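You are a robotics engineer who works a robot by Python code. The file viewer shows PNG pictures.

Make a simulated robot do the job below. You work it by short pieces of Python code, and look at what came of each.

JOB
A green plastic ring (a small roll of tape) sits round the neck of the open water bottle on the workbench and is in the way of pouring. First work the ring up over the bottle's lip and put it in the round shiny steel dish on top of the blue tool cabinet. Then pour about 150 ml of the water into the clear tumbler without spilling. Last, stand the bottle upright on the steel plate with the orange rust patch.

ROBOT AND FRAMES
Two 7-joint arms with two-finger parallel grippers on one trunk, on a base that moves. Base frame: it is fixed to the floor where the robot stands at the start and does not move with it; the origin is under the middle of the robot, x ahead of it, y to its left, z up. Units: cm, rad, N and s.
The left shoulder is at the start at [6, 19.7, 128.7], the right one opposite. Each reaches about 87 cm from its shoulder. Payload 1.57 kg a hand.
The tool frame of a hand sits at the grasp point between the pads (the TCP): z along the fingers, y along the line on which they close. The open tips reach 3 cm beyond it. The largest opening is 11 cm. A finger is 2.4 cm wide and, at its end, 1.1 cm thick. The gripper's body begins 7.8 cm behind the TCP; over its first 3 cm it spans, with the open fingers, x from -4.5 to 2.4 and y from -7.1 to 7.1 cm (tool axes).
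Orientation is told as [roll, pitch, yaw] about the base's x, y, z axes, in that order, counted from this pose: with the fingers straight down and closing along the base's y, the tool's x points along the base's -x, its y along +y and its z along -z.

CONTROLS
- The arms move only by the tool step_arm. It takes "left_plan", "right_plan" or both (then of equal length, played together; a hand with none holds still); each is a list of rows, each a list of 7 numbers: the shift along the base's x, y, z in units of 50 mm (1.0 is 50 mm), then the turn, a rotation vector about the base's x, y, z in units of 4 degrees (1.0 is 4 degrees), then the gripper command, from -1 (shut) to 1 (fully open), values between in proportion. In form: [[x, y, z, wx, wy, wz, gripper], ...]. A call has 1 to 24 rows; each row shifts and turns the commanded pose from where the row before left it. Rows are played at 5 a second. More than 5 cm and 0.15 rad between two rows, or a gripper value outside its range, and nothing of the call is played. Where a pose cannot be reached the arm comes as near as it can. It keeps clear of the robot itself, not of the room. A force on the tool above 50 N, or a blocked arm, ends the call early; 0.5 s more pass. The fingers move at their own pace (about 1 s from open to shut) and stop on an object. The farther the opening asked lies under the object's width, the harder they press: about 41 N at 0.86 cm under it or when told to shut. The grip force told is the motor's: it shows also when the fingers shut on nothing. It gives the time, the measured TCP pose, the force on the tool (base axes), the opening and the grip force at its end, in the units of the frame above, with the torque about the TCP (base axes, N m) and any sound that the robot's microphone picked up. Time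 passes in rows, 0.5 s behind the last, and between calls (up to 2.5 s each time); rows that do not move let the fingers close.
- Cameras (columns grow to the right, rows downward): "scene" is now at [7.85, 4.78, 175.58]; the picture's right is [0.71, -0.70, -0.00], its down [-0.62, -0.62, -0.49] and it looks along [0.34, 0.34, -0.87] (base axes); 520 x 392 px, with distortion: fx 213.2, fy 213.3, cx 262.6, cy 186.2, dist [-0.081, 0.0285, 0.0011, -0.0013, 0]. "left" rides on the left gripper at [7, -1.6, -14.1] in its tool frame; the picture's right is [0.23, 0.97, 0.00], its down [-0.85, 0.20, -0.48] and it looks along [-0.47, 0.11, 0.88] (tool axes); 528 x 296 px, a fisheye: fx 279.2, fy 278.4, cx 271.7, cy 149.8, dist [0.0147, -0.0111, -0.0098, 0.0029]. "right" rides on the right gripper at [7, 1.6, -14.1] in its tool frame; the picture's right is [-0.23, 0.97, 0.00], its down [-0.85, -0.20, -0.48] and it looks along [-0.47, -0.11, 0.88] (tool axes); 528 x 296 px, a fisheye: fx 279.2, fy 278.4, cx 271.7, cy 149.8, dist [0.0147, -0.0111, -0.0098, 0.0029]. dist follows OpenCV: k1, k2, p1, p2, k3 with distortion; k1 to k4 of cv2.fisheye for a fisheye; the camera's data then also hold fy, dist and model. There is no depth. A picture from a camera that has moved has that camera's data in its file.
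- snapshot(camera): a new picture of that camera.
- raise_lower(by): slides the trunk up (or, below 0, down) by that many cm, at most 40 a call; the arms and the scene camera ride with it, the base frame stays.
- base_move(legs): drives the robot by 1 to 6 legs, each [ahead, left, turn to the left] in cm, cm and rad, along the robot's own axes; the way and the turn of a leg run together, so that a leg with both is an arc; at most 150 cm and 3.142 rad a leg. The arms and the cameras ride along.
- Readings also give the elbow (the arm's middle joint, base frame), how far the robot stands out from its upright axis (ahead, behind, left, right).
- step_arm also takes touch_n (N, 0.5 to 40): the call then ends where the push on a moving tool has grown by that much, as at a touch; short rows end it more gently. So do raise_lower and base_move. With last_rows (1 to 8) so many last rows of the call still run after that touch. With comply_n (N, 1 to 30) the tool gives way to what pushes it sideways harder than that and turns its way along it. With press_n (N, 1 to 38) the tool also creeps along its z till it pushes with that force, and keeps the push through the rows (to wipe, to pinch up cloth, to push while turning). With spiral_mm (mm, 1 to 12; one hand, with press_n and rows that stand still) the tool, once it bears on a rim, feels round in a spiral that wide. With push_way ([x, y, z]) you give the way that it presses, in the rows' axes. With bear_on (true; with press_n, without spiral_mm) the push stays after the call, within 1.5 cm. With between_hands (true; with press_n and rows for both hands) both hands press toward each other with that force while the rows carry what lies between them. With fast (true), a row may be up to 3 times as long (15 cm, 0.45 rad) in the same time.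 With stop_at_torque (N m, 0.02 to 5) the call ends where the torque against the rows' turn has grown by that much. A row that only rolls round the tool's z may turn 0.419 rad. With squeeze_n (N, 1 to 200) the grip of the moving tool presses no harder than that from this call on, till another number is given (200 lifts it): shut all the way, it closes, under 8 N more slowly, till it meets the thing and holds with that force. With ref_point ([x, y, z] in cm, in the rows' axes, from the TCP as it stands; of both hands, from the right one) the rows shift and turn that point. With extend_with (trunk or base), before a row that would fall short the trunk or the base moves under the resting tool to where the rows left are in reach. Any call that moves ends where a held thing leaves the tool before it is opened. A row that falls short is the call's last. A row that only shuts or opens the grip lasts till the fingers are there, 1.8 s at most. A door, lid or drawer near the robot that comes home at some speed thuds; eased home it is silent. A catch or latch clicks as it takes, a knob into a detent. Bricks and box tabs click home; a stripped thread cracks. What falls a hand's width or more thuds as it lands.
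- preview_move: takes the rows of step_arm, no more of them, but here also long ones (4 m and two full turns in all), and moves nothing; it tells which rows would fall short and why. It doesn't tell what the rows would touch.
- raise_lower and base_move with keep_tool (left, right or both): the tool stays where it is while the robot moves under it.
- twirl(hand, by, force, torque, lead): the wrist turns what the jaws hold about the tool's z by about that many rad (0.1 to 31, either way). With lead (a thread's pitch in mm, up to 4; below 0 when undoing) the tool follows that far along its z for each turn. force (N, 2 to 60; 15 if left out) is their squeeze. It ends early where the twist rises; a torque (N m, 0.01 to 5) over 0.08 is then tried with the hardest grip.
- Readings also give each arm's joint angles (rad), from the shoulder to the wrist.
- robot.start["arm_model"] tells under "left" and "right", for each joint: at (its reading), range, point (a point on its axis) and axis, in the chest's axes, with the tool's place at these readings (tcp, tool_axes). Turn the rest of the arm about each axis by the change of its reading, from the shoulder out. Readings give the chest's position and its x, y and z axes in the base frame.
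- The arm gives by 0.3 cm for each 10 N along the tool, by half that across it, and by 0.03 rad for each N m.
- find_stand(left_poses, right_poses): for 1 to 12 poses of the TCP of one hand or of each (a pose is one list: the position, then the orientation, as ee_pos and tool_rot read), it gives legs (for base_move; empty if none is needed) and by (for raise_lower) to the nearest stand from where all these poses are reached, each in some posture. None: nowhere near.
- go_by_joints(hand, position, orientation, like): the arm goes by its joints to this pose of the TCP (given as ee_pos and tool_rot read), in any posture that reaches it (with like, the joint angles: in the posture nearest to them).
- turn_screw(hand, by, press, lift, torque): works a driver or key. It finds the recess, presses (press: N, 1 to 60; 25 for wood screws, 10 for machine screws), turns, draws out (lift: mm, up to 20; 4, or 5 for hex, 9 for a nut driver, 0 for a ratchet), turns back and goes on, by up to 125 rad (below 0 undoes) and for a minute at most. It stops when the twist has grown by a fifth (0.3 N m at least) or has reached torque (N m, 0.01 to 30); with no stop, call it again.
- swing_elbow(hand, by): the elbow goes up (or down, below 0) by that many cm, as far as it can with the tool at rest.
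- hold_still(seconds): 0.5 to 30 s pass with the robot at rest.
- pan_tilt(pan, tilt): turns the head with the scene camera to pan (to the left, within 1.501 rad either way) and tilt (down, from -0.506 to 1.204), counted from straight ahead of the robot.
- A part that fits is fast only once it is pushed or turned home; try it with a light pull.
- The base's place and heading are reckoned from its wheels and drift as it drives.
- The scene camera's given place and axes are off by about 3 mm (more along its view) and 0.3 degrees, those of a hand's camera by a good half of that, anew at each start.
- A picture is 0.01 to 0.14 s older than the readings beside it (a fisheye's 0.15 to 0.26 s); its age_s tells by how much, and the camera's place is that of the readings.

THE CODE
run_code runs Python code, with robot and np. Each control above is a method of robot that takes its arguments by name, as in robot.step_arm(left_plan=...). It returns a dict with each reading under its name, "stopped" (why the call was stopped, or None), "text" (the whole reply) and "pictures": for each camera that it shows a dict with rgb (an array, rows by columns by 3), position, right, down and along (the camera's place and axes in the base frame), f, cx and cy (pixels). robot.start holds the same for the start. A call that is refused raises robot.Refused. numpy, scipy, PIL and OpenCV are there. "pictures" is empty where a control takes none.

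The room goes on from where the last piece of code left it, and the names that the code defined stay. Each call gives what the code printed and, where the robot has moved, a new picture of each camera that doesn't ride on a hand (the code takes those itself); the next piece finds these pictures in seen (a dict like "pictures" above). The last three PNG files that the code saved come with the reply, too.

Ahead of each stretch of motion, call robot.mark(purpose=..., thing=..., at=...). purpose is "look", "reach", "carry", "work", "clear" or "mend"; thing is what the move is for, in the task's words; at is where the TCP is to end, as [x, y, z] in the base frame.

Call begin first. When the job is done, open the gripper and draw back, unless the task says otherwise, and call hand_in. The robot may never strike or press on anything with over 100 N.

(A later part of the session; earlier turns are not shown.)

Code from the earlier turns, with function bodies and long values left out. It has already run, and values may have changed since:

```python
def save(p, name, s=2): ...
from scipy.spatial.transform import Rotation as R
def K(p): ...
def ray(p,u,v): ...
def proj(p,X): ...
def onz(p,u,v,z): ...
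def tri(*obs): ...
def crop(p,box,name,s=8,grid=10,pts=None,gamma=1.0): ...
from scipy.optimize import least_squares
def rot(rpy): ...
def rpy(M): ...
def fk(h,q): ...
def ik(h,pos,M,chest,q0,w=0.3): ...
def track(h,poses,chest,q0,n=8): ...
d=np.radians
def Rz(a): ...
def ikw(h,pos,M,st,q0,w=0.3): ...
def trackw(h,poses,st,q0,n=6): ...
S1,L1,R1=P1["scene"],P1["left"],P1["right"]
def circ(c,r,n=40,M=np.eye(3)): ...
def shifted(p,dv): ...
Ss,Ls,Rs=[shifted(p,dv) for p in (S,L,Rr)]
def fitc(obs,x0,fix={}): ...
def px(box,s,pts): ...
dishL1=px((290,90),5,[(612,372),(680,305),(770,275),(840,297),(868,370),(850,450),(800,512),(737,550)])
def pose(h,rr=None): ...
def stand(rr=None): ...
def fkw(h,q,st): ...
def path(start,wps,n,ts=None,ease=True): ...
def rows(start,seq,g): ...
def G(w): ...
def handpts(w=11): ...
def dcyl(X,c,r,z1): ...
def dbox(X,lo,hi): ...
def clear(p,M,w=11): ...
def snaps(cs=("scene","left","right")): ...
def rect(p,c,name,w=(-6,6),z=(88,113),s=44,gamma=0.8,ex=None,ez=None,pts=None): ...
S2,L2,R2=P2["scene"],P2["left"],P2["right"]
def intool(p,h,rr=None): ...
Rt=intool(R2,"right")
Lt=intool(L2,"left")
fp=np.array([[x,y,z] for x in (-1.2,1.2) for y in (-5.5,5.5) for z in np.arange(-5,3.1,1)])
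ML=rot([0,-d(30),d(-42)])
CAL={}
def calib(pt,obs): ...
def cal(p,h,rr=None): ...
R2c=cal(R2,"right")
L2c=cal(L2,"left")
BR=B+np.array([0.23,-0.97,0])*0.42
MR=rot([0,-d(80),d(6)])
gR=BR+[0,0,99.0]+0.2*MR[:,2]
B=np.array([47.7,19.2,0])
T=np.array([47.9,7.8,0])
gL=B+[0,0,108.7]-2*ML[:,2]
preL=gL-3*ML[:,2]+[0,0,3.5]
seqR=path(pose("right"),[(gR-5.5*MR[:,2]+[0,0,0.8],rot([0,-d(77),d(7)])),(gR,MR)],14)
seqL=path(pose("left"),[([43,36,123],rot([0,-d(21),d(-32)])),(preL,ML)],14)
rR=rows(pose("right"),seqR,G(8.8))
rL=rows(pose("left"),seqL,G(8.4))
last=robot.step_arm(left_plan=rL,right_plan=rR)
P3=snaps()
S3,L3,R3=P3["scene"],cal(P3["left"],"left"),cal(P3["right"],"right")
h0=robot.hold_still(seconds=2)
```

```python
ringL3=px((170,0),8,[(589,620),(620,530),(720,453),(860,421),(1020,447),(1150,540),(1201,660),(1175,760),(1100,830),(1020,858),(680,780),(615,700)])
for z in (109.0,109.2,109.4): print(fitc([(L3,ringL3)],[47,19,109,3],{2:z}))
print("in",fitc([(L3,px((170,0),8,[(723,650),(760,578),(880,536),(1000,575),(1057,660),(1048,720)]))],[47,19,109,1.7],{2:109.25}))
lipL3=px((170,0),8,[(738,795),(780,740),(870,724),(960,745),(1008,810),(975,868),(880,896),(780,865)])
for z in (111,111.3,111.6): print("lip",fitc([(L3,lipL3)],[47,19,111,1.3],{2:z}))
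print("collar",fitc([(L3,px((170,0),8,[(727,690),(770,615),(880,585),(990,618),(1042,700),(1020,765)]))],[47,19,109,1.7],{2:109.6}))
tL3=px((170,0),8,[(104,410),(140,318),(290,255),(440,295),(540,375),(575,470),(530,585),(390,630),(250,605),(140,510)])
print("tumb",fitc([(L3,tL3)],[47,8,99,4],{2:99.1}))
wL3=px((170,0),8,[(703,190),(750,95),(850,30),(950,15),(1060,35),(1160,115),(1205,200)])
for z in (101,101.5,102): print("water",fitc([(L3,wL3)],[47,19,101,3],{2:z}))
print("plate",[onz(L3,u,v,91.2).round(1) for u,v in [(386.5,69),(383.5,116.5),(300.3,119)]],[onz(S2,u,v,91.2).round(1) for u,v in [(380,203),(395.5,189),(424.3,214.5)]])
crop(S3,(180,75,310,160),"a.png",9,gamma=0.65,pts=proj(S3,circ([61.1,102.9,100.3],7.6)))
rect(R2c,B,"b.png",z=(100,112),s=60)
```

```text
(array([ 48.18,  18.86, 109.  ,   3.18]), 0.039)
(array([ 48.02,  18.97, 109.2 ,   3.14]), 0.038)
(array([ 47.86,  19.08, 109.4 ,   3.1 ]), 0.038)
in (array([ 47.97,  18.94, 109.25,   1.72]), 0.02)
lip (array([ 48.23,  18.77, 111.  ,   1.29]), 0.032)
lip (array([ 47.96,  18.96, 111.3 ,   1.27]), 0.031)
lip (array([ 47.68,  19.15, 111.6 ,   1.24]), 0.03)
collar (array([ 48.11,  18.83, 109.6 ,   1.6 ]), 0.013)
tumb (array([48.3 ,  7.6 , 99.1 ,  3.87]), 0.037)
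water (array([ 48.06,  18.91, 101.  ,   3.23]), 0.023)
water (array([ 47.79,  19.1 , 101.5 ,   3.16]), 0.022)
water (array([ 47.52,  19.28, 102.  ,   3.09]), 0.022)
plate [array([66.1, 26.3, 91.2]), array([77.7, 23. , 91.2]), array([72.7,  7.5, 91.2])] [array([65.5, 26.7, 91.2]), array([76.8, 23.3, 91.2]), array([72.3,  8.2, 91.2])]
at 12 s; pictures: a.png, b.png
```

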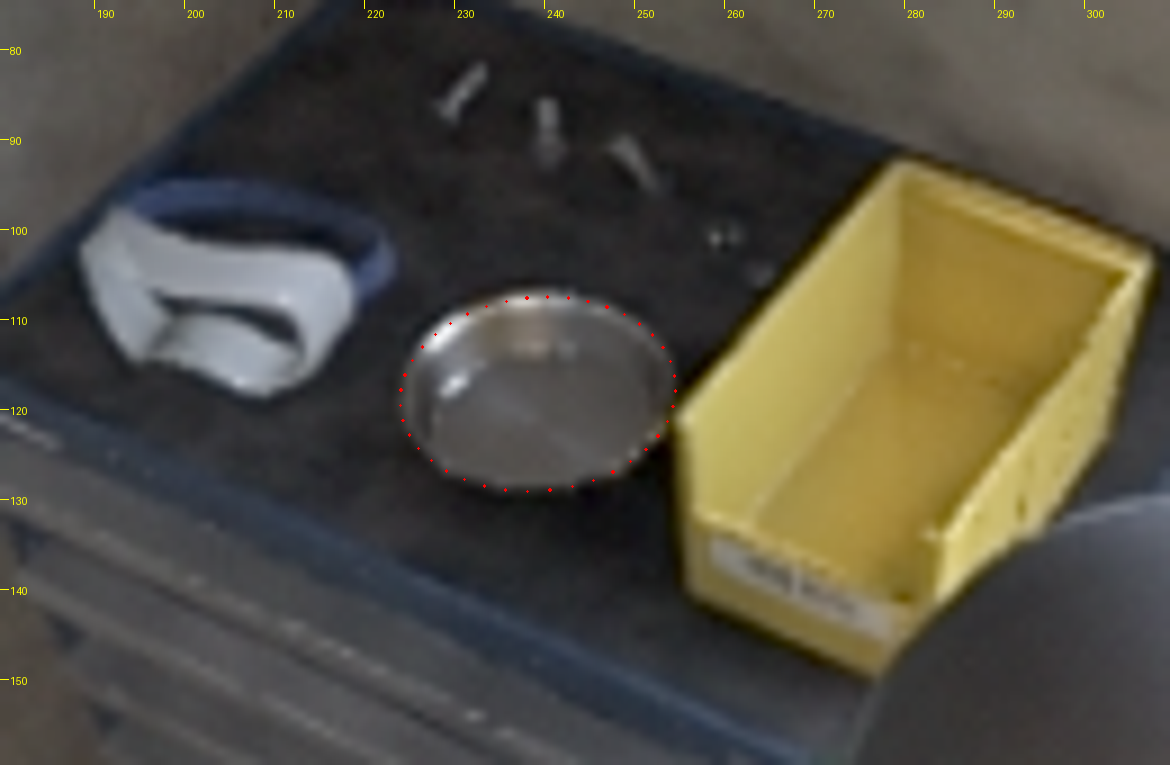

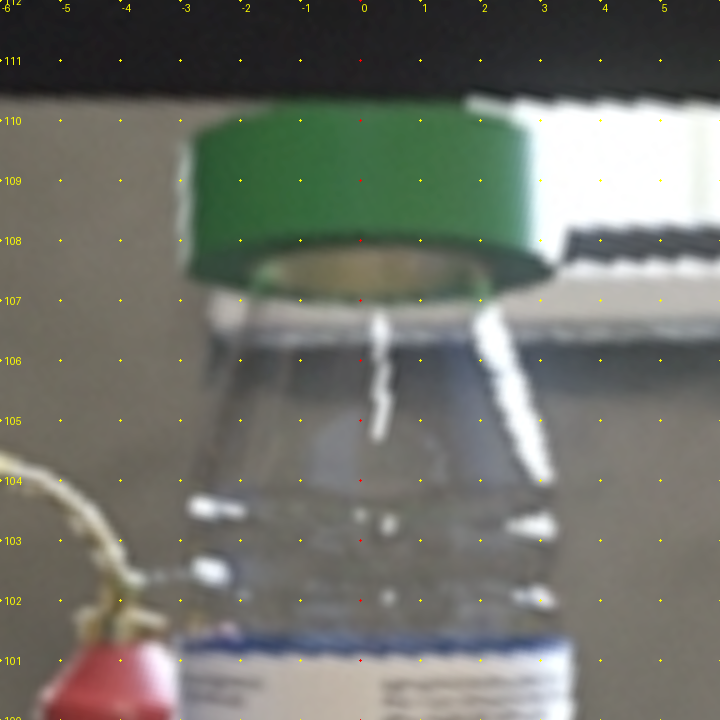

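```python
last=h0
B=np.array([47.9,19.07,0]); T=np.array([48.1,7.75,0])
gL=B+[0,0,108.85]-2*ML[:,2]
seqL=path(pose("left"),[(gL,ML)],8)
rL=rows(pose("left"),seqL,G(8.4))
rR=[[0,0,0,0,0,0,g] for g in [G(8),G(7.3),G(6.7),G(6),-1,-1,-1,-1]]
robot.mark(purpose="reach",thing="green ring (right hand steadies the bottle)",at=[float(x) for x in gL])
last=robot.step_arm(left_plan=rL,right_plan=rR,squeeze_n=16); print(last["text"],gL)
P4=snaps(("left","right"))
L4=cal(P4["left"],"left")
crop(L4,(190,50,370,190),"b.png",7,pts=proj(L4,circ(B+[0,0,109.35],3.1)))
```

```text
t: 14.4
left_ee_pos: [47.29, 19.81, 110.39]
left_tool_rot: [-0.003, -0.522, -0.732]
left_contact_force: [0.5, -0.2, -0.2]
left_moment: [0.0, 0.02, -0.05]
left_gripper_width: 8.37
left_finger_force: 0.0
left_joint angles: [-0.492, 0.682, 0.164, 1.658, -0.36, 0.295, 0.323]
left_elbow: [21.61, 46.98, 150.25]
right_ee_pos: [47.86, 19.31, 99.05]
right_tool_rot: [0.006, -1.402, 0.097]
right_contact_force: [0.8, -0.7, 2.6]
right_moment: [0.01, -0.02, 0.0]
right_gripper_width: 6.18
right_finger_force: 13.9
right_joint angles: [0.836, 1.557, 0.635, 2.128, -0.681, -1.251, -0.824]
right_elbow: [17.08, -3.15, 126.21]
left joints allow a turn about the tool's z of: [3.84, 0.0]
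right joints allow a turn about the tool's z of: [3.142, -3.142]
trunk travel left (down, up): [-78.2, 20.8]
robot x, y, heading: [-4.86, 42.26, -0.149]
stands out: [59.9, 31.4, 28.6, 49.5]
chest position: [-4.7, 41.6, 128.49]
chest axes: [[0.9894, -0.1449, -0.0023], [0.1449, 0.9894, 0.0019], [0.002, -0.0022, 1.0]]
head pan, tilt: [0.789, 1.063] [ 47.15685517  19.73913061 110.58205081]
at 14 s; pictures: scene, left.png, right.png, b.png
```

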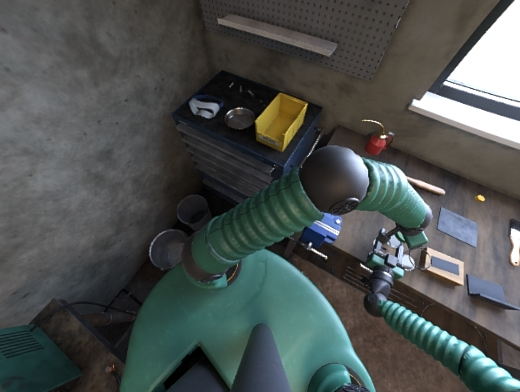

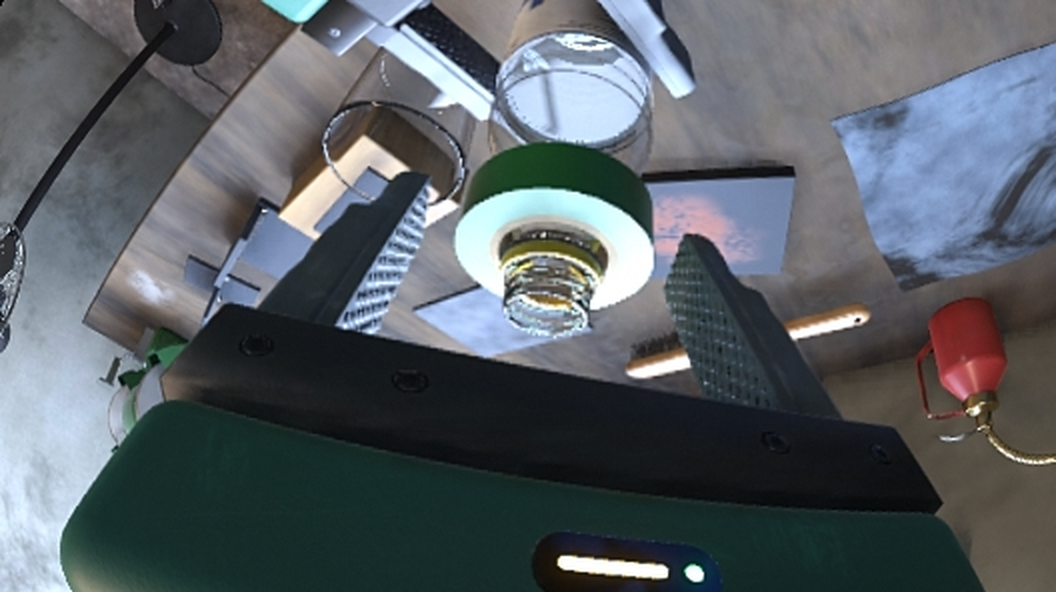

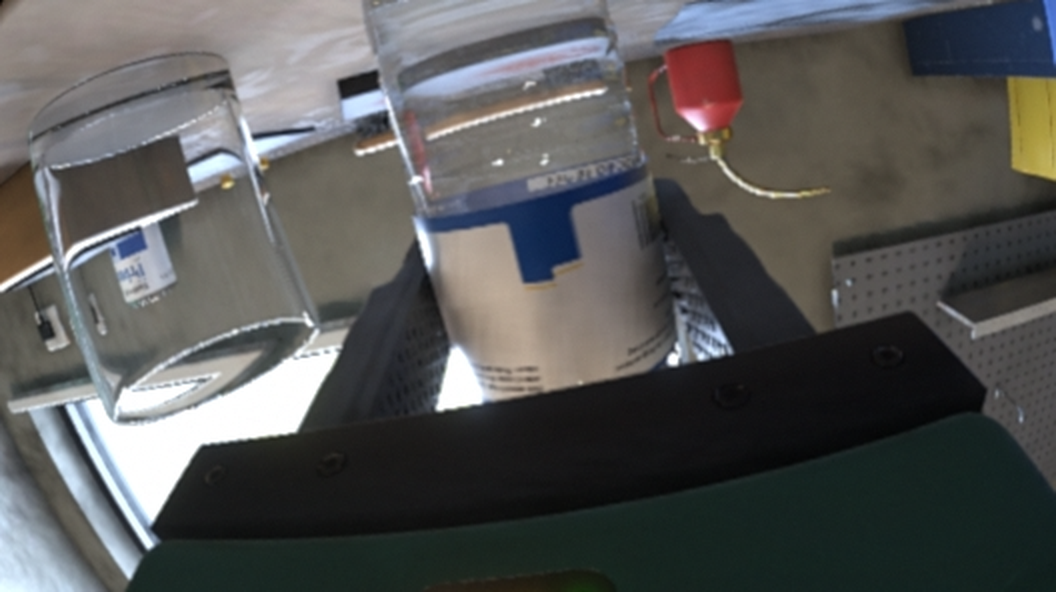

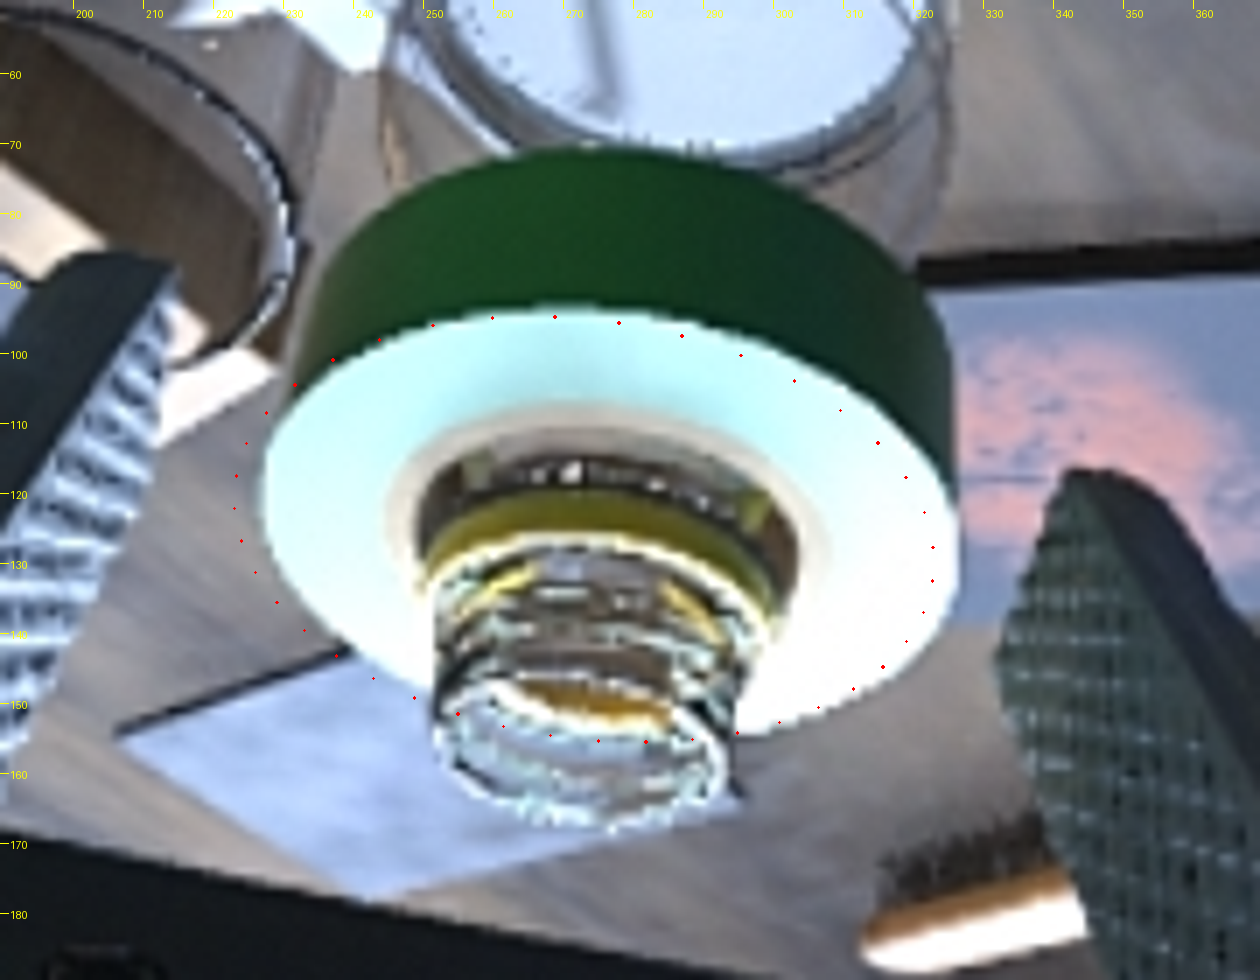

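```python
ringL4=px((190,50),7,[(261,500),(295,400),(420,330),(570,304),(740,333),(880,410),(959,550),(930,645),(850,705),(760,733),(300,600),(400,680)])
c,_=fitc([(L4,ringL4)],[47,19,109,3],{2:109.35}); t,M=pose("left"); e=M.T@(c[:3]-t); print(c,e)
B=np.array([c[0],c[1],0])
sh=(M[:,1]*e[1]+[0,0,0.1])/5/2
rL=[[*sh,0,0,0,G(7.4)],[*sh,0,0,0,G(6.7)],[0,0,0,0,0,0,G(6.0)],[0,0,0,0,0,0,-1],[0,0,0,0,0,0,-1],[0,0,0,0,0,0,-1]]
last=robot.step_arm(left_plan=[[float(x) for x in r_] for r_ in rL],squeeze_n=16); print(last["text"])
P5=snaps(("left",))
```

```text
[ 47.94  19.32 109.35   3.12] [-0.18442701  0.07386921  1.3056531 ]
t: 16.9
left_ee_pos: [47.2, 19.95, 110.59]
left_tool_rot: [-0.001, -0.521, -0.734]
left_contact_force: [-0.8, 1.3, 0.8]
left_mean force: [-0.52, 0.58, 1.44]
left_moment: [0.01, -0.01, 0.0]
left_gripper_width: 5.98
left_finger_force: 15.4
left_joint angles: [-0.492, 0.681, 0.162, 1.658, -0.36, 0.3, 0.321]
left_elbow: [21.59, 47.03, 150.62]
right_ee_pos: [47.86, 19.3, 99.05]
right_tool_rot: [0.013, -1.4, 0.086]
right_contact_force: [1.2, -3.1, 2.0]
right_mean force: [1.44, -2.39, 2.51]
right_moment: [0.03, 0.0, 0.04]
right_gripper_width: 6.18
right_finger_force: 13.7
right_joint angles: [0.838, 1.557, 0.635, 2.128, -0.681, -1.25, -0.822]
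right_elbow: [17.08, -3.15, 126.21]
left joints allow a turn about the tool's z of: [3.84, 0.0]
trunk travel left (down, up): [-78.2, 20.8]
robot x, y, heading: [-4.86, 42.26, -0.149]
stands out: [59.6, 31.4, 28.6, 49.5]
chest position: [-4.74, 41.63, 128.48]
chest axes: [[0.9894, -0.1449, -0.002], [0.1449, 0.9894, 0.0017], [0.0017, -0.002, 1.0]]
head pan, tilt: [0.789, 1.063]
at 17 s; pictures: scene, left.png
```

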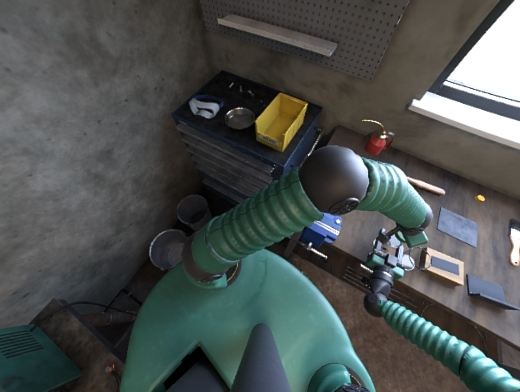

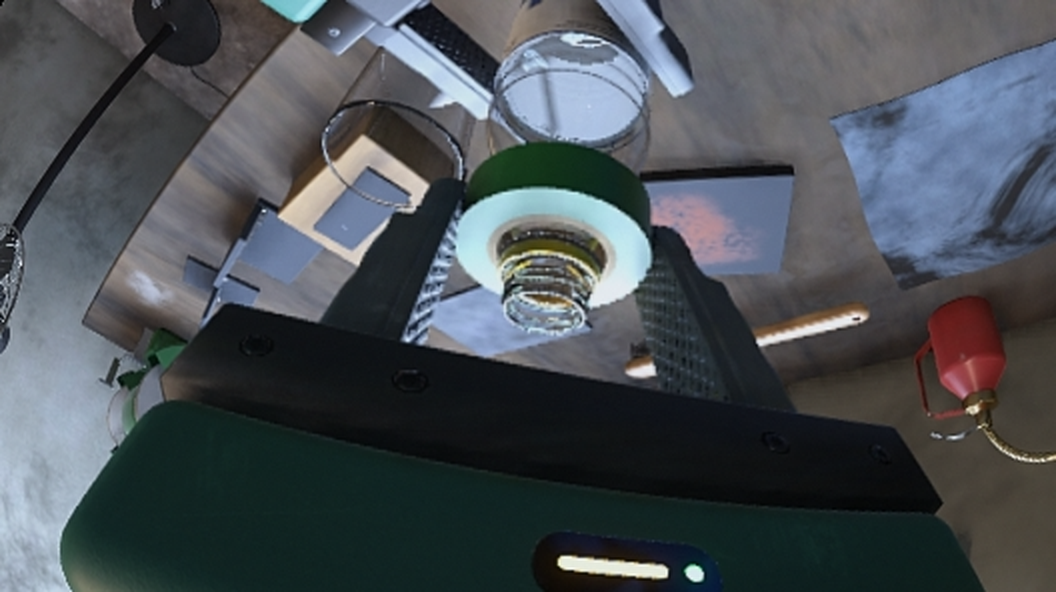

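```python
t,M=pose("left"); ring_t=M.T@(B+[0,0,107.45]-t); MLg=M.copy()
robot.mark(purpose="work",thing="green ring, up over the bottle's lip",at=[float(x) for x in t+[0,0,6.5]])
dz=[.2,.3,.3,.3,.3,.3,.3,.4,.4,.4,.4,.4,.5,.5,.5,.5,.5]
last=robot.step_arm(left_plan=[[0,0,z/5,0,0,0,-1] for z in dz],touch_n=8); print(last["text"])
P6=snaps(("left",))
```

```text
t: 20.9
left_ee_pos: [47.36, 19.94, 116.98]
left_tool_rot: [-0.001, -0.523, -0.733]
left_contact_force: [-0.2, -0.8, 0.0]
left_moment: [0.01, -0.03, 0.02]
left_gripper_width: 5.98
left_finger_force: 15.4
left_joint angles: [-0.414, 0.576, 0.271, 1.618, -0.351, 0.457, 0.291]
left_elbow: [20.77, 49.35, 152.73]
right_ee_pos: [47.85, 19.33, 99.05]
right_tool_rot: [0.002, -1.402, 0.101]
right_contact_force: [0.6, -1.2, 3.1]
right_moment: [0.01, -0.05, -0.02]
right_gripper_width: 6.16
right_finger_force: 14.4
right_joint angles: [0.836, 1.56, 0.634, 2.124, -0.684, -1.251, -0.824]
right_elbow: [17.08, -3.15, 126.21]
left joints allow a turn about the tool's z of: [3.84, -0.349]
trunk travel left (down, up): [-78.2, 20.8]
robot x, y, heading: [-4.86, 42.26, -0.149]
stands out: [59.6, 31.4, 28.4, 49.4]
chest position: [-4.7, 41.58, 128.55]
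chest axes: [[0.9894, -0.1449, -0.0021], [0.1449, 0.9894, 0.0018], [0.0019, -0.0021, 1.0]]
head pan, tilt: [0.789, 1.063]
at 21 s; pictures: scene, left.png
```

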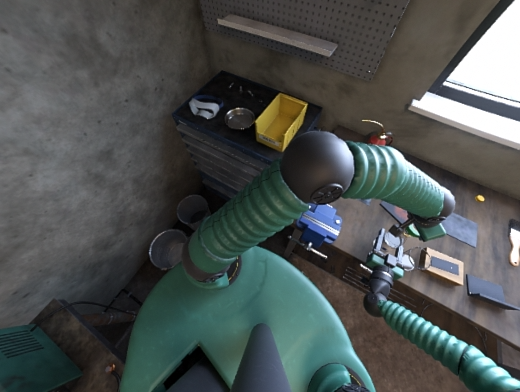

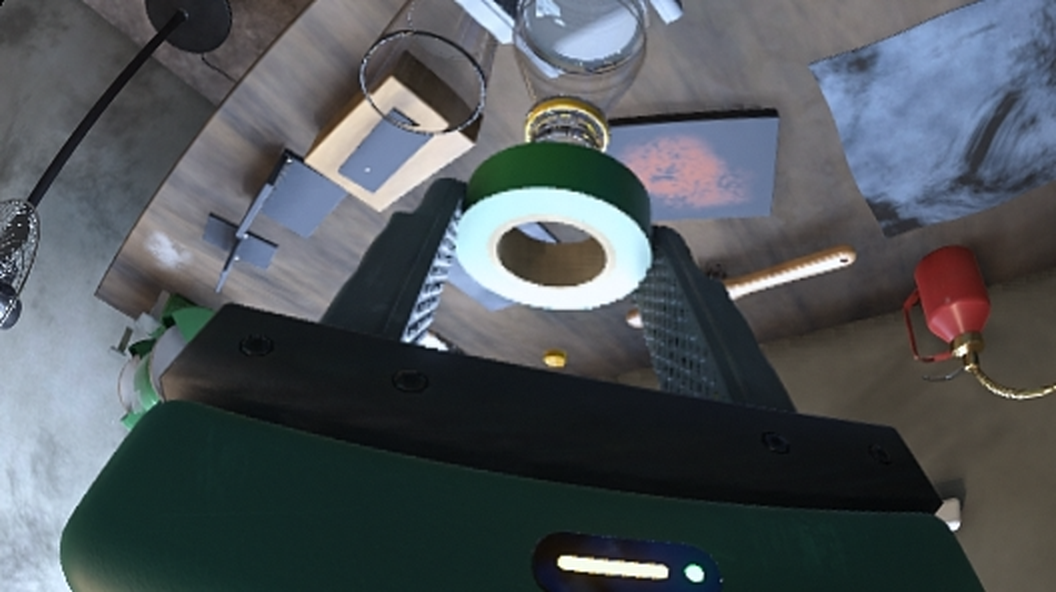

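```python
L6=cal(P6["left"],"left")
print("bin FL top",tri((S3,255,120.5),(Ls,503.5,207)),"FR top",tri((S1,284,134),(Ls,465,207),(L1,326,181)),"BL",tri((S3,279.5,92.5),(Ls,469,259)),"FR bottom",tri((S1,283,151.5),(Ls,439,176.5),(L1,315,148)))
print("floor dish",fitc([(L1,px((290,90),5,[(800,312),(815,360),(805,410),(770,460),(710,498)]))],[61,103,98,6.5],{0:61.1,1:102.9}))
D=np.array([61.0,103.0,0])
MD=rot([0,-d(30),d(14)])
preD=D+[-0.5,0,105]-MD@ring_t
seqL=path(pose("left"),[([50,55,122],rot([0,-d(30),d(-14)])),([53,88,119],rot([0,-d(30),d(8)])),([57,101,114.5],rot([0,-d(30),d(13)])),(preD,MD)],24)
rL=rows(pose("left"),seqL,-1); print(np.linalg.norm(np.array(rL)[:,:3],axis=1).round(2),preD)
print([round(dbox(p+handpts(6)@M.T,[56,74,95],[82,90,110.5]),1) for p,M in seqL])
print(robot.preview_move(left_plan=rL)["text"])
```

```text
bin FL top (array([ 57.4 ,  89.89, 108.42]), [0.26, 0.26]) FR top (array([ 58.74,  75.72, 108.23]), [0.21, 0.06, 0.22]) BL (array([ 74.9 ,  89.74, 110.7 ]), [1.68, 1.68]) FR bottom (array([59.04, 75.41, 96.23]), [0.31, 0.13, 0.21])
floor dish (array([ 61.1 , 102.9 ,  97.97,   5.96]), 0.053)
[0.08 0.25 0.41 0.57 0.74 0.9  0.98 0.98 0.98 0.98 0.99 1.   1.01 1.01
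 1.01 1.   0.99 1.14 1.03 0.64 0.53 0.48 0.3  0.1 ] [ 59.55703078 102.73282218 108.13743925]
[np.float64(46.1), np.float64(45.3), np.float64(43.7), np.float64(41.4), np.float64(38.4), np.float64(35.0), np.float64(31.5), np.float64(27.9), np.float64(23.4), np.float64(19.0), np.float64(14.8), np.float64(11.2), np.float64(8.9), np.float64(8.3), np.float64(7.5), np.float64(6.6), np.float64(5.6), np.float64(4.1), np.float64(5.3), np.float64(7.2), np.float64(7.6), np.float64(6.5), np.float64(5.5), np.float64(5.1)]
every row is in reach
at 21 s; pictures: scene
```

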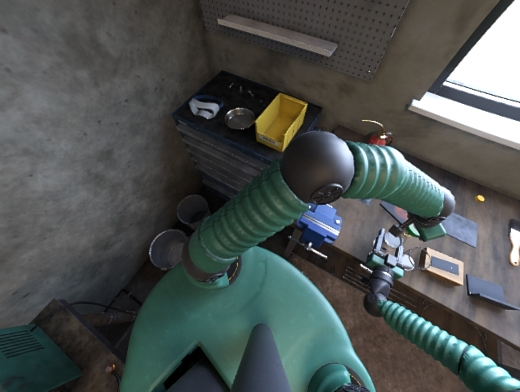

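```python
def path2(start,wps,n,ramp=0.2,wr=30):
    fine=[start]+path(start,wps,400,ease=False)
    ds=[np.hypot(np.linalg.norm(b[0]-a[0]),wr*R.from_matrix(b[1]@a[1].T).magnitude()) for a,b in zip(fine,fine[1:])]
    s=np.r_[0,np.cumsum(ds)];s/=s[-1]
    k=np.arange(n)+.5; v=np.minimum(1,np.minimum(k,n-k)/max(1,n*ramp)); u=np.cumsum(v)/v.sum()
    return [fine[int(np.argmin(abs(s-x)))] for x in u]
seqL=path2(pose("left"),[([50,55,122],rot([0,-d(30),d(-14)])),([53,88,119],rot([0,-d(30),d(8)])),([57,101,114.5],rot([0,-d(30),d(13)])),(preD,MD)],24,0.19,10)
rL=rows(pose("left"),seqL,-1); print(np.linalg.norm(np.array(rL)[:,:3],axis=1).max())
robot.mark(purpose="carry",thing="green ring to the steel dish",at=[float(x) for x in D+[0,0,97.3]-MD@ring_t])
last=robot.step_arm(left_plan=rL); print(last["text"])
P7=snaps(("left",)); L7=cal(P7["left"],"left")
crop(L7,(130,0,430,190),"b.png",4,grid=20,pts=proj(L7,circ([61.1,102.9,100.3],7.6)),gamma=0.7)
```

```text
0.9687322071292374
t: 26.3
left_ee_pos: [59.46, 102.86, 108.28]
left_tool_rot: [0.002, -0.523, 0.246]
left_contact_force: [0.3, -0.3, -0.1]
left_moment: [0.03, 0.0, -0.01]
left_gripper_width: 5.98
left_finger_force: 15.4
left_joint angles: [0.881, 1.098, 0.009, 0.922, 0.368, 0.684, -0.723]
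left_elbow: [25.88, 80.12, 139.86]
right_ee_pos: [47.75, 19.29, 98.9]
right_tool_rot: [0.0, -1.398, 0.1]
right_contact_force: [-0.9, -0.8, 1.6]
right_moment: [-0.01, 0.08, 0.01]
right_gripper_width: 6.16
right_finger_force: 13.8
right_joint angles: [0.838, 1.56, 0.632, 2.126, -0.684, -1.25, -0.82]
right_elbow: [17.22, -3.33, 126.25]
left joints allow a turn about the tool's z of: [2.793, -4.014]
trunk travel left (down, up): [-78.2, 20.8]
robot x, y, heading: [-4.86, 42.26, -0.149]
stands out: [59.5, 31.3, 74.4, 49.2]
chest position: [-4.67, 41.83, 128.55]
chest axes: [[0.9894, -0.1449, -0.0019], [0.1449, 0.9894, -0.0009], [0.002, 0.0006, 1.0]]
head pan, tilt: [0.789, 1.063]
at 26 s; pictures: scene, left.png, b.png
```

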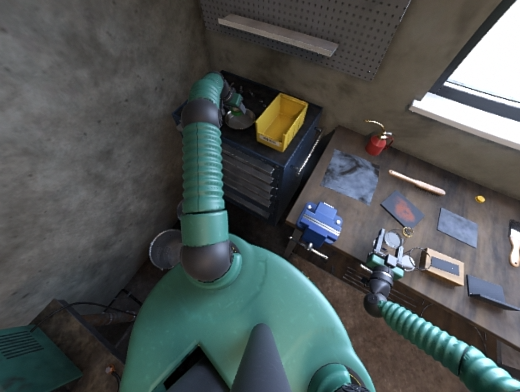

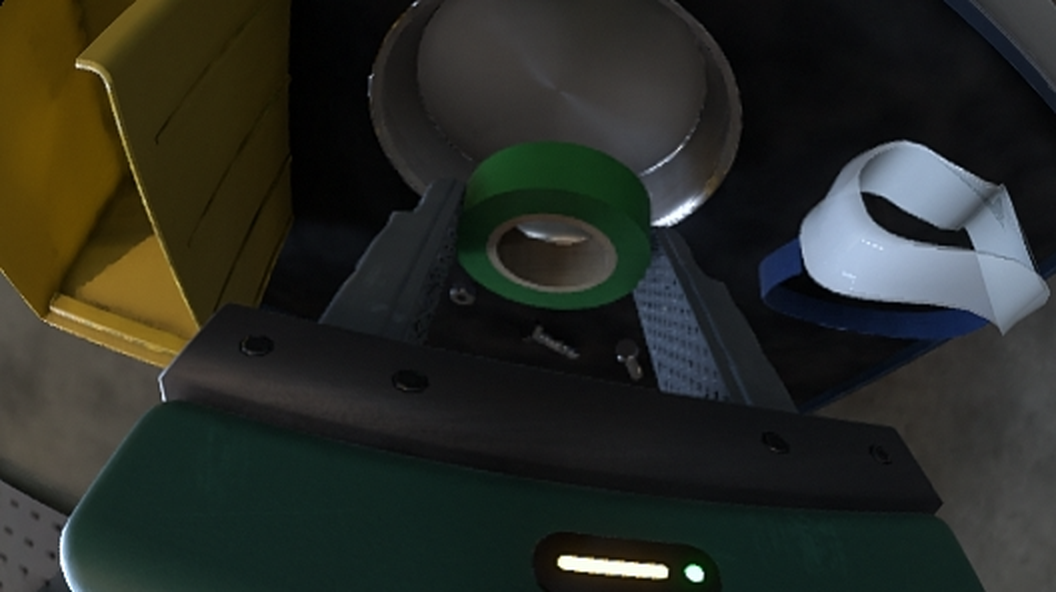

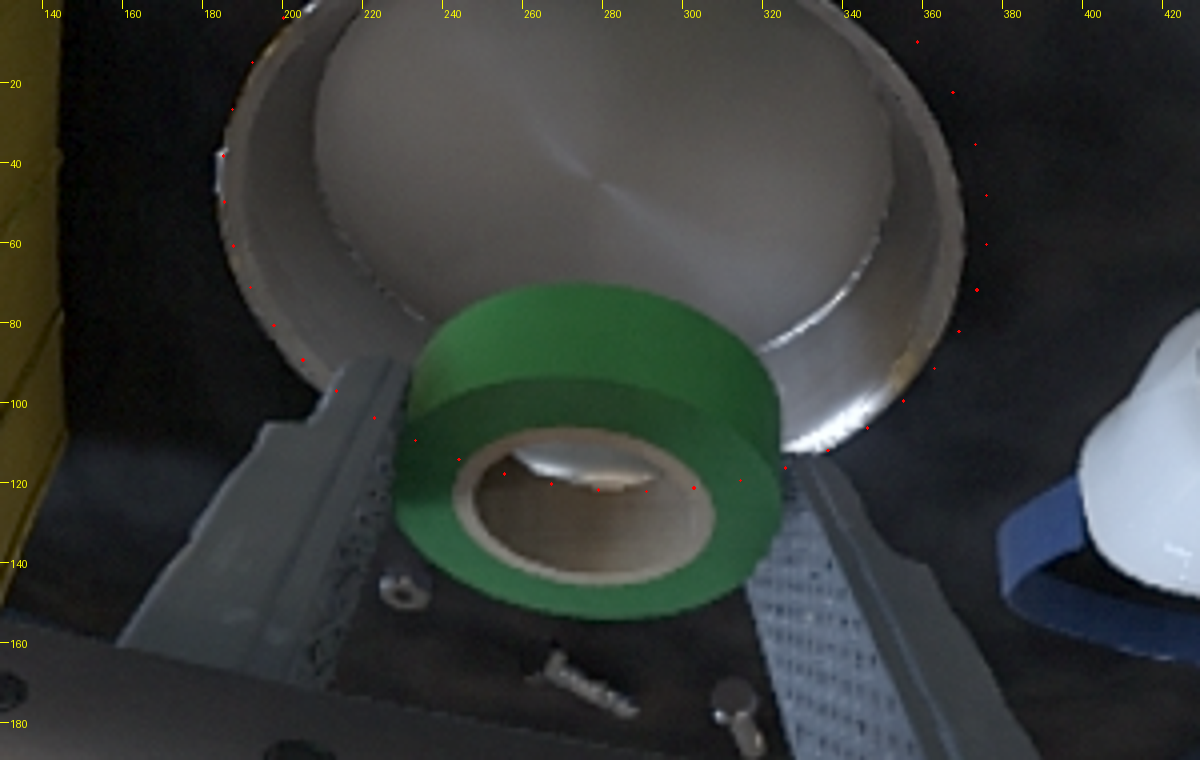

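```python
dL7=px((130,0),4,[(305,3),(250,65),(218,160),(232,275),(275,350),(320,392),(600,490),(850,440),(930,350),(966,230),(935,110),(880,40),(835,3)])
c,e=fitc([(L7,dL7),(L2c,dishL1)],[61,103,100,7.5]); print(c,e)
f,e=fitc([(L7,px((130,0),4,[(350,30),(318,110),(325,205),(365,275),(420,320),(770,348),(840,298),(882,225),(892,150),(865,70)]))],[61,103,98,6.5],{0:c[0],1:c[1]}); print(f,e)
zf=f[2]; assert 96<zf<99 and np.hypot(c[0]-61,c[1]-103)<1.5
D=np.array([c[0]-0.4,c[1],0])
a=D+[0,0,zf+1.8]-MD@ring_t
seqL=path(pose("left"),[(a,MD)],8,ease=False)+[(a-[0,0,0.3*k],MD) for k in range(1,11)]
last=robot.step_arm(left_plan=rows(pose("left"),seqL,-1),touch_n=2.5); print(last["text"])
t,M=pose("left"); print("ring bottom",t+M@ring_t)
P8=snaps(("left",))
```

```text
[ 61.89 102.92  99.92   7.74] 0.119
[ 61.89 102.92  96.99   6.46] 0.043
t: 30.6
left_ee_pos: [60.59, 102.66, 100.78]
left_tool_rot: [0.002, -0.523, 0.246]
left_contact_force: [0.4, -0.5, 0.7]
left_moment: [0.02, 0.01, 0.02]
left_gripper_width: 5.99
left_finger_force: 15.7
left_joint angles: [0.873, 1.278, 0.026, 0.813, 0.368, 0.609, -0.735]
left_elbow: [26.71, 80.8, 134.54]
right_ee_pos: [47.76, 19.3, 98.9]
right_tool_rot: [0.003, -1.398, 0.1]
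right_contact_force: [-0.8, -2.0, 1.1]
right_moment: [0.05, 0.03, 0.01]
right_gripper_width: 6.15
right_finger_force: 14.4
right_joint angles: [0.838, 1.56, 0.632, 2.126, -0.684, -1.25, -0.82]
right_elbow: [17.22, -3.33, 126.25]
left joints allow a turn about the tool's z of: [2.618, -4.014]
trunk travel left (down, up): [-78.2, 20.8]
robot x, y, heading: [-4.86, 42.26, -0.149]
stands out: [59.9, 31.3, 74.3, 49.2]
chest position: [-4.66, 41.83, 128.55]
chest axes: [[0.9894, -0.1449, -0.002], [0.1449, 0.9894, -0.0009], [0.0021, 0.0006, 1.0]]
head pan, tilt: [0.789, 1.063]
stopped in row 14 (left hand): the force on the tool changed by as much as was asked; the commanded pose now lies on the row's line, as far along as the tool got
ring bottom [ 61.52910864 102.93449179  97.64203422]
at 31 s; pictures: scene, left.png
```

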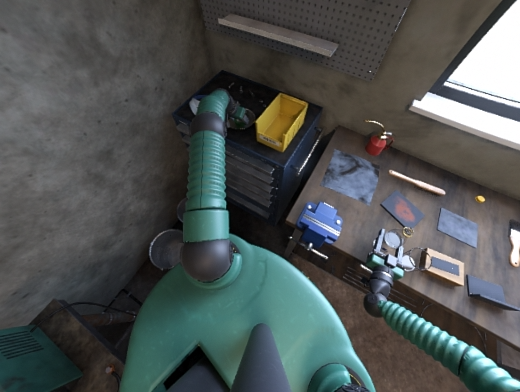

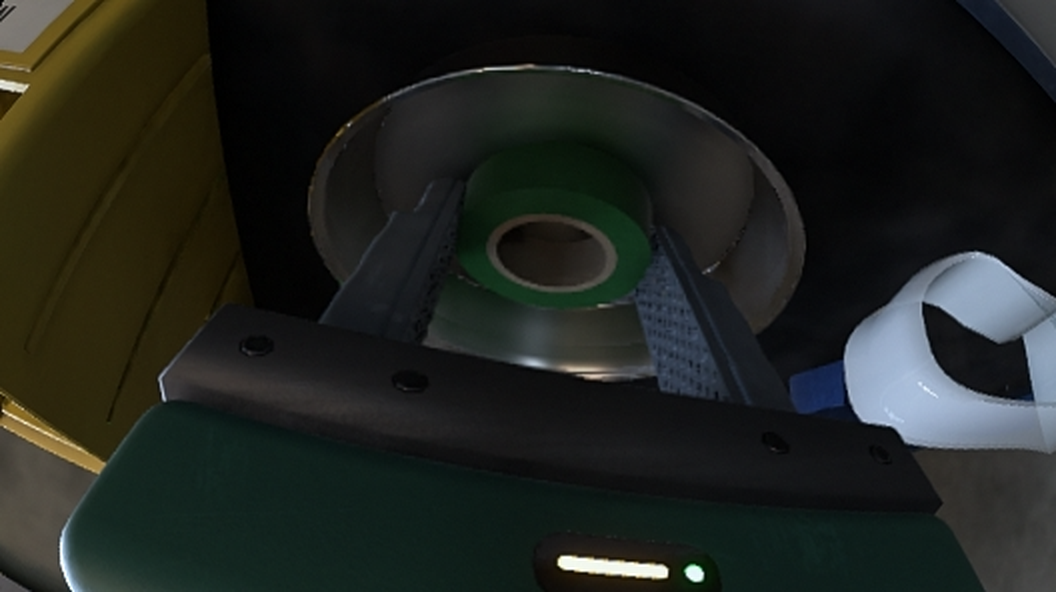

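```python
st=stand(); qL=np.array(last["left_joint angles"])
tgt=T+[0,0,97.5]
def viewpose(cam,uv,yaw):
    o,dt=ray(Lt,*uv); w=tgt-cam; w/=np.linalg.norm(w)
    M0=rot([0,-d(45),d(yaw)]); a=M0@dt; ax=np.cross(a,w); Q=R.from_rotvec(ax/np.linalg.norm(ax)*np.arccos(a@w)).as_matrix()
    M=Q@M0; return cam-M@Lt["position"],M
for cam in ([58,32,116],[60,36,116],[62,40,118],[62,34,113]):
  for uv in ((272,80),(110,62)):
    for yaw in (-60,-90,-120):
        p,M=viewpose(np.array(cam,float),uv,yaw)
        q,e,m,pts=ikw("left",p,M,st,[-0.2,1.1,0,0.9,0.8,1.3,0.8])
        print(cam,uv,yaw,"tcp",p.round(0),np.degrees(rpy(M)).round(0),q.round(1),"e%.2f m%.2f"%(e,m),pts[3].round(0),pts[5].round(0),"clr",round(dbox(p+handpts(11)@M.T,[36,4,90],[51.5,30,114]),1))
```

```text
[58, 32, 116] (272, 80) -60 tcp [ 55.  18. 109.] [-32. -33. -77.] [-0.3  1.5  0.1  0.2  0.7  1.5 -1.1] e3.89 m0.19 [ 32.  47. 128.] [ 61.  34. 127.] clr 0.0
[58, 32, 116] (272, 80) -90 tcp [ 54.  18. 110.] [-16. -40. -97.] [-0.3  1.5  0.1  0.2  0.6  1.5 -1.4] e1.99 m0.19 [ 32.  47. 128.] [ 60.  33. 128.] clr 0.0
[58, 32, 116] (272, 80) -120 tcp [ 53.  18. 110.] [   2.  -41. -119.] [-0.3  1.4  0.1  0.3  0.6  1.4 -1.7] e0.01 m0.28 [ 32.  47. 130.] [ 60.  33. 128.] clr 0.0
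[58, 32, 116] (110, 62) -60 tcp [ 63.  19. 108.] [ -1. -32. -74.] [-0.3  1.5 -0.1  0.2  0.5  1.1 -1. ] e0.35 m0.20 [ 32.  46. 129.] [ 60.  32. 128.] clr 2.8
[58, 32, 116] (110, 62) -90 tcp [ 63.  18. 110.] [ 12. -38. -90.] [-0.2  1.2  0.3  0.8  0.3  0.7 -1.3] e0.01 m0.72 [ 32.  49. 136.] [ 57.  33. 128.] clr 2.0
[58, 32, 116] (110, 62) -120 tcp [ 61.  17. 112.] [  28.  -41. -109.] [ 0.   1.2  0.7  1.  -0.   0.5 -1.4] e0.02 m0.98 [ 33.  54. 138.] [ 55.  34. 128.] clr 1.0
[60, 36, 116] (272, 80) -60 tcp [ 57.  22. 110.] [-34. -37. -77.] [-0.2  1.5  0.1  0.2  0.7  1.6 -1.2] e4.02 m0.19 [ 33.  49. 128.] [ 62.  38. 127.] clr 0.0
[60, 36, 116] (272, 80) -90 tcp [ 56.  22. 111.] [-17. -44. -98.] [-0.2  1.5  0.1  0.2  0.7  1.5 -1.5] e2.12 m0.19 [ 33.  49. 128.] [ 62.  38. 128.] clr 0.0
[60, 36, 116] (272, 80) -120 tcp [ 55.  22. 111.] [   2.  -45. -119.] [-0.2  1.5  0.1  0.2  0.7  1.5 -1.7] e0.17 m0.20 [ 33.  49. 129.] [ 62.  37. 128.] clr 0.0
[60, 36, 116] (110, 62) -60 tcp [ 65.  23. 108.] [ -4. -35. -73.] [-0.2  1.5 -0.   0.2  0.6  1.1 -1.1] e0.41 m0.20 [ 33.  49. 129.] [ 62.  37. 128.] clr 4.7
[60, 36, 116] (110, 62) -90 tcp [ 64.  22. 110.] [  9. -42. -88.] [-0.1  1.2  0.4  0.7  0.4  0.8 -1.4] e0.01 m0.69 [ 33.  51. 136.] [ 60.  38. 128.] clr 3.9
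[60, 36, 116] (110, 62) -120 tcp [ 63.  21. 112.] [  26.  -45. -107.] [ 0.1  1.2  0.8  1.   0.1  0.6 -1.6] e0.02 m0.95 [ 34.  56. 137.] [ 58.  39. 128.] clr 3.0
[62, 40, 118] (272, 80) -60 tcp [ 58.  26. 112.] [-35. -38. -77.] [-0.1  1.5  0.1  0.2  0.7  1.6 -1.2] e4.50 m0.19 [ 34.  51. 129.] [ 64.  43. 129.] clr 0.0
[62, 40, 118] (272, 80) -90 tcp [ 57.  26. 113.] [-17. -45. -98.] [-0.1  1.4  0.1  0.2  0.7  1.6 -1.5] e2.59 m0.19 [ 34.  51. 129.] [ 64.  42. 130.] clr 0.0
[62, 40, 118] (272, 80) -120 tcp [ 57.  26. 113.] [   2.  -46. -119.] [-0.1  1.4  0.1  0.2  0.7  1.6 -1.8] e0.66 m0.19 [ 34.  51. 129.] [ 63.  42. 130.] clr 0.0
[62, 40, 118] (110, 62) -60 tcp [ 67.  27. 111.] [ -4. -36. -73.] [-0.2  1.4 -0.   0.2  0.6  1.2 -1.1] e0.85 m0.20 [ 34.  51. 129.] [ 63.  41. 130.] clr 7.0
[62, 40, 118] (110, 62) -90 tcp [ 66.  26. 113.] [  9. -42. -88.] [-0.1  1.2  0.3  0.6  0.5  0.9 -1.4] e0.01 m0.60 [ 33.  53. 136.] [ 62.  42. 130.] clr 6.4
[62, 40, 118] (110, 62) -120 tcp [ 65.  25. 115.] [  25.  -46. -107.] [ 0.1  1.2  0.7  0.9  0.3  0.7 -1.7] e0.02 m0.89 [ 34.  57. 138.] [ 60.  43. 130.] clr 5.6
[62, 34, 113] (272, 80) -60 tcp [ 57.  20. 108.] [-38. -39. -79.] [-0.2  1.5  0.2  0.2  0.7  1.6 -1.3] e6.59 m0.19 [ 33.  49. 126.] [ 62.  38. 124.] clr 0.0
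[62, 34, 113] (272, 80) -90 tcp [ 56.  20. 109.] [-20. -47. -99.] [-0.2  1.5  0.2  0.2  0.7  1.5 -1.5] e4.68 m0.19 [ 33.  49. 127.] [ 62.  37. 125.] clr 0.0
[62, 34, 113] (272, 80) -120 tcp [ 55.  20. 109.] [  -1.  -49. -121.] [-0.2  1.5  0.2  0.2  0.7  1.5 -1.8] e2.79 m0.19 [ 33.  49. 127.] [ 62.  37. 125.] clr 0.0
[62, 34, 113] (110, 62) -60 tcp [ 65.  20. 106.] [ -8. -37. -75.] [-0.3  1.5  0.   0.2  0.6  1.1 -1.1] e2.95 m0.19 [ 33.  48. 127.] [ 61.  36. 125.] clr 5.8
[62, 34, 113] (110, 62) -90 tcp [ 65.  19. 108.] [  4. -44. -89.] [-0.2  1.5  0.1  0.2  0.7  1.1 -1.4] e1.13 m0.19 [ 33.  48. 127.] [ 61.  36. 125.] clr 5.0
[62, 34, 113] (110, 62) -120 tcp [ 64.  19. 110.] [  21.  -48. -107.] [-0.1  1.4  0.4  0.6  0.5  0.9 -1.7] e0.02 m0.53 [ 33.  50. 132.] [ 61.  37. 125.] clr 3.9
at 31 s; pictures: none, as the robot has not moved
```

```python
for cam in ([62,46,119],[60,46,117],[62,50,119]):
  for uv in ((272,70),(170,45),(110,62)):
    for yaw in (-50,-70,-90):
        p,M=viewpose(np.array(cam,float),uv,yaw)
        q,e,m,pts=ikw("left",p,M,st,[-0.2,1.1,0,0.9,0.8,1.3,-1])
        print(cam,uv,yaw,"tcp",p.round(0),np.degrees(rpy(M)).round(0),q.round(1),"e%.2f m%.2f"%(e,m),pts[3].round(0),pts[5].round(0),"clr",round(dbox(p+handpts(11)@M.T,[36,4,90],[51.5,30,114]),1))
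```

```text
[62, 46, 119] (272, 70) -50 tcp [ 60.  31. 114.] [-41. -39. -67.] [-0.   1.5  0.1  0.2  0.8  1.7 -1.2] e3.56 m0.20 [ 35.  55. 129.] [ 65.  49. 129.] clr 1.5
[62, 46, 119] (272, 70) -70 tcp [ 59.  31. 115.] [-29. -46. -81.] [-0.   1.4  0.1  0.2  0.8  1.7 -1.4] e2.35 m0.20 [ 35.  54. 129.] [ 65.  49. 130.] clr 1.1
[62, 46, 119] (272, 70) -90 tcp [ 58.  31. 115.] [-16. -49. -96.] [-0.   1.4  0.1  0.2  0.8  1.7 -1.6] e1.12 m0.20 [ 35.  54. 130.] [ 65.  48. 130.] clr 1.3
[62, 46, 119] (170, 45) -50 tcp [ 65.  32. 113.] [-22. -39. -63.] [-0.   1.4 -0.   0.2  0.8  1.4 -1.1] e1.20 m0.20 [ 35.  55. 130.] [ 65.  49. 130.] clr 6.7
[62, 46, 119] (170, 45) -70 tcp [ 65.  31. 114.] [-13. -45. -74.] [-0.   1.4  0.   0.3  0.8  1.4 -1.3] e0.05 m0.28 [ 35.  55. 131.] [ 65.  49. 131.] clr 6.2
[62, 46, 119] (170, 45) -90 tcp [ 64.  31. 115.] [ -1. -50. -88.] [-0.   1.2  0.1  0.7  0.8  1.2 -1.6] e0.00 m0.64 [ 34.  55. 137.] [ 64.  49. 131.] clr 5.7
[62, 46, 119] (110, 62) -50 tcp [ 67.  33. 112.] [ -9. -36. -66.] [-0.1  1.4 -0.1  0.3  0.7  1.2 -1.1] e0.04 m0.31 [ 34.  54. 132.] [ 65.  47. 131.] clr 9.0
[62, 46, 119] (110, 62) -70 tcp [ 67.  32. 113.] [ -1. -41. -75.] [-0.1  1.2 -0.   0.7  0.8  1.1 -1.4] e0.00 m0.64 [ 33.  54. 137.] [ 63.  48. 131.] clr 8.7
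[62, 46, 119] (110, 62) -90 tcp [ 67.  32. 114.] [  9. -45. -85.] [-0.   1.1  0.1  0.9  0.8  0.9 -1.7] e0.01 m0.83 [ 33.  55. 140.] [ 62.  48. 131.] clr 8.3
[60, 46, 117] (272, 70) -50 tcp [ 58.  31. 113.] [-40. -42. -66.] [-0.   1.5  0.1  0.2  0.8  1.7 -1.2] e1.69 m0.20 [ 35.  55. 128.] [ 65.  49. 127.] clr 0.0
[60, 46, 117] (272, 70) -70 tcp [ 58.  31. 113.] [-28. -48. -80.] [-0.   1.5  0.1  0.2  0.8  1.7 -1.4] e0.49 m0.21 [ 35.  55. 128.] [ 65.  49. 128.] clr 0.3
[60, 46, 117] (272, 70) -90 tcp [ 57.  31. 114.] [-14. -51. -95.] [-0.   1.3  0.1  0.6  0.8  1.5 -1.7] e0.01 m0.48 [ 34.  55. 134.] [ 64.  49. 128.] clr 0.0
[60, 46, 117] (170, 45) -50 tcp [ 64.  32. 111.] [-22. -42. -61.] [-0.   1.3  0.   0.6  0.8  1.3 -1.3] e0.01 m0.52 [ 34.  55. 134.] [ 64.  49. 128.] clr 5.2
[60, 46, 117] (170, 45) -70 tcp [ 63.  31. 113.] [-13. -48. -72.] [-0.   1.2  0.1  0.8  0.9  1.2 -1.5] e0.00 m0.74 [ 34.  55. 137.] [ 63.  49. 129.] clr 4.8
[60, 46, 117] (170, 45) -90 tcp [ 63.  31. 114.] [ -1. -52. -86.] [ 0.   1.1  0.1  0.9  0.9  1.1 -1.8] e0.01 m0.90 [ 33.  56. 139.] [ 62.  50. 129.] clr 4.3
[60, 46, 117] (110, 62) -50 tcp [ 66.  33. 110.] [ -9. -38. -64.] [-0.1  1.2 -0.   0.8  0.8  1.  -1.3] e0.00 m0.75 [ 33.  54. 137.] [ 63.  48. 129.] clr 7.5
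[60, 46, 117] (110, 62) -70 tcp [ 66.  32. 111.] [ -1. -43. -73.] [-0.   1.1  0.   0.9  0.8  0.9 -1.5] e0.01 m0.90 [ 33.  55. 140.] [ 61.  48. 129.] clr 7.2
[60, 46, 117] (110, 62) -90 tcp [ 65.  32. 113.] [  9. -47. -83.] [-0.   1.   0.1  1.1  0.9  0.8 -1.8] e0.01 m1.03 [ 32.  56. 141.] [ 60.  49. 129.] clr 6.6
[62, 50, 119] (272, 70) -50 tcp [ 60.  35. 115.] [-41. -42. -66.] [ 0.   1.5  0.1  0.2  0.8  1.7 -1.3] e2.86 m0.20 [ 35.  57. 129.] [ 66.  53. 129.] clr 4.5
[62, 50, 119] (272, 70) -70 tcp [ 59.  35. 115.] [-29. -48. -80.] [ 0.   1.4  0.1  0.2  0.8  1.7 -1.4] e1.65 m0.20 [ 35.  57. 129.] [ 66.  53. 130.] clr 4.1
[62, 50, 119] (272, 70) -90 tcp [ 59.  35. 116.] [-15. -52. -95.] [ 0.   1.4  0.1  0.2  0.8  1.7 -1.6] e0.46 m0.21 [ 35.  57. 130.] [ 66.  53. 130.] clr 3.9
[62, 50, 119] (170, 45) -50 tcp [ 65.  35. 113.] [-23. -41. -61.] [ 0.   1.4  0.   0.2  0.8  1.5 -1.2] e0.53 m0.20 [ 35.  57. 130.] [ 66.  53. 130.] clr 7.6
[62, 50, 119] (170, 45) -70 tcp [ 65.  35. 115.] [-13. -47. -73.] [ 0.   1.3  0.1  0.6  0.8  1.3 -1.5] e0.01 m0.52 [ 34.  57. 135.] [ 65.  53. 131.] clr 7.2
[62, 50, 119] (170, 45) -90 tcp [ 64.  35. 116.] [ -1. -52. -86.] [ 0.1  1.2  0.1  0.8  0.9  1.2 -1.7] e0.00 m0.74 [ 34.  58. 138.] [ 64.  54. 131.] clr 6.6
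[62, 50, 119] (110, 62) -50 tcp [ 68.  37. 112.] [ -9. -38. -64.] [-0.   1.2 -0.1  0.6  0.8  1.2 -1.3] e0.01 m0.54 [ 34.  56. 135.] [ 65.  52. 131.] clr 10.5
[62, 50, 119] (110, 62) -70 tcp [ 68.  36. 113.] [ -1. -43. -73.] [ 0.   1.1  0.   0.8  0.8  1.  -1.5] e0.00 m0.75 [ 33.  56. 139.] [ 63.  52. 131.] clr 10.3
[62, 50, 119] (110, 62) -90 tcp [ 67.  36. 115.] [  8. -47. -84.] [ 0.   1.1  0.1  0.9  0.9  0.9 -1.7] e0.01 m0.90 [ 33.  57. 141.] [ 62.  53. 131.] clr 9.8
at 31 s; pictures: none, as the robot has not moved
```

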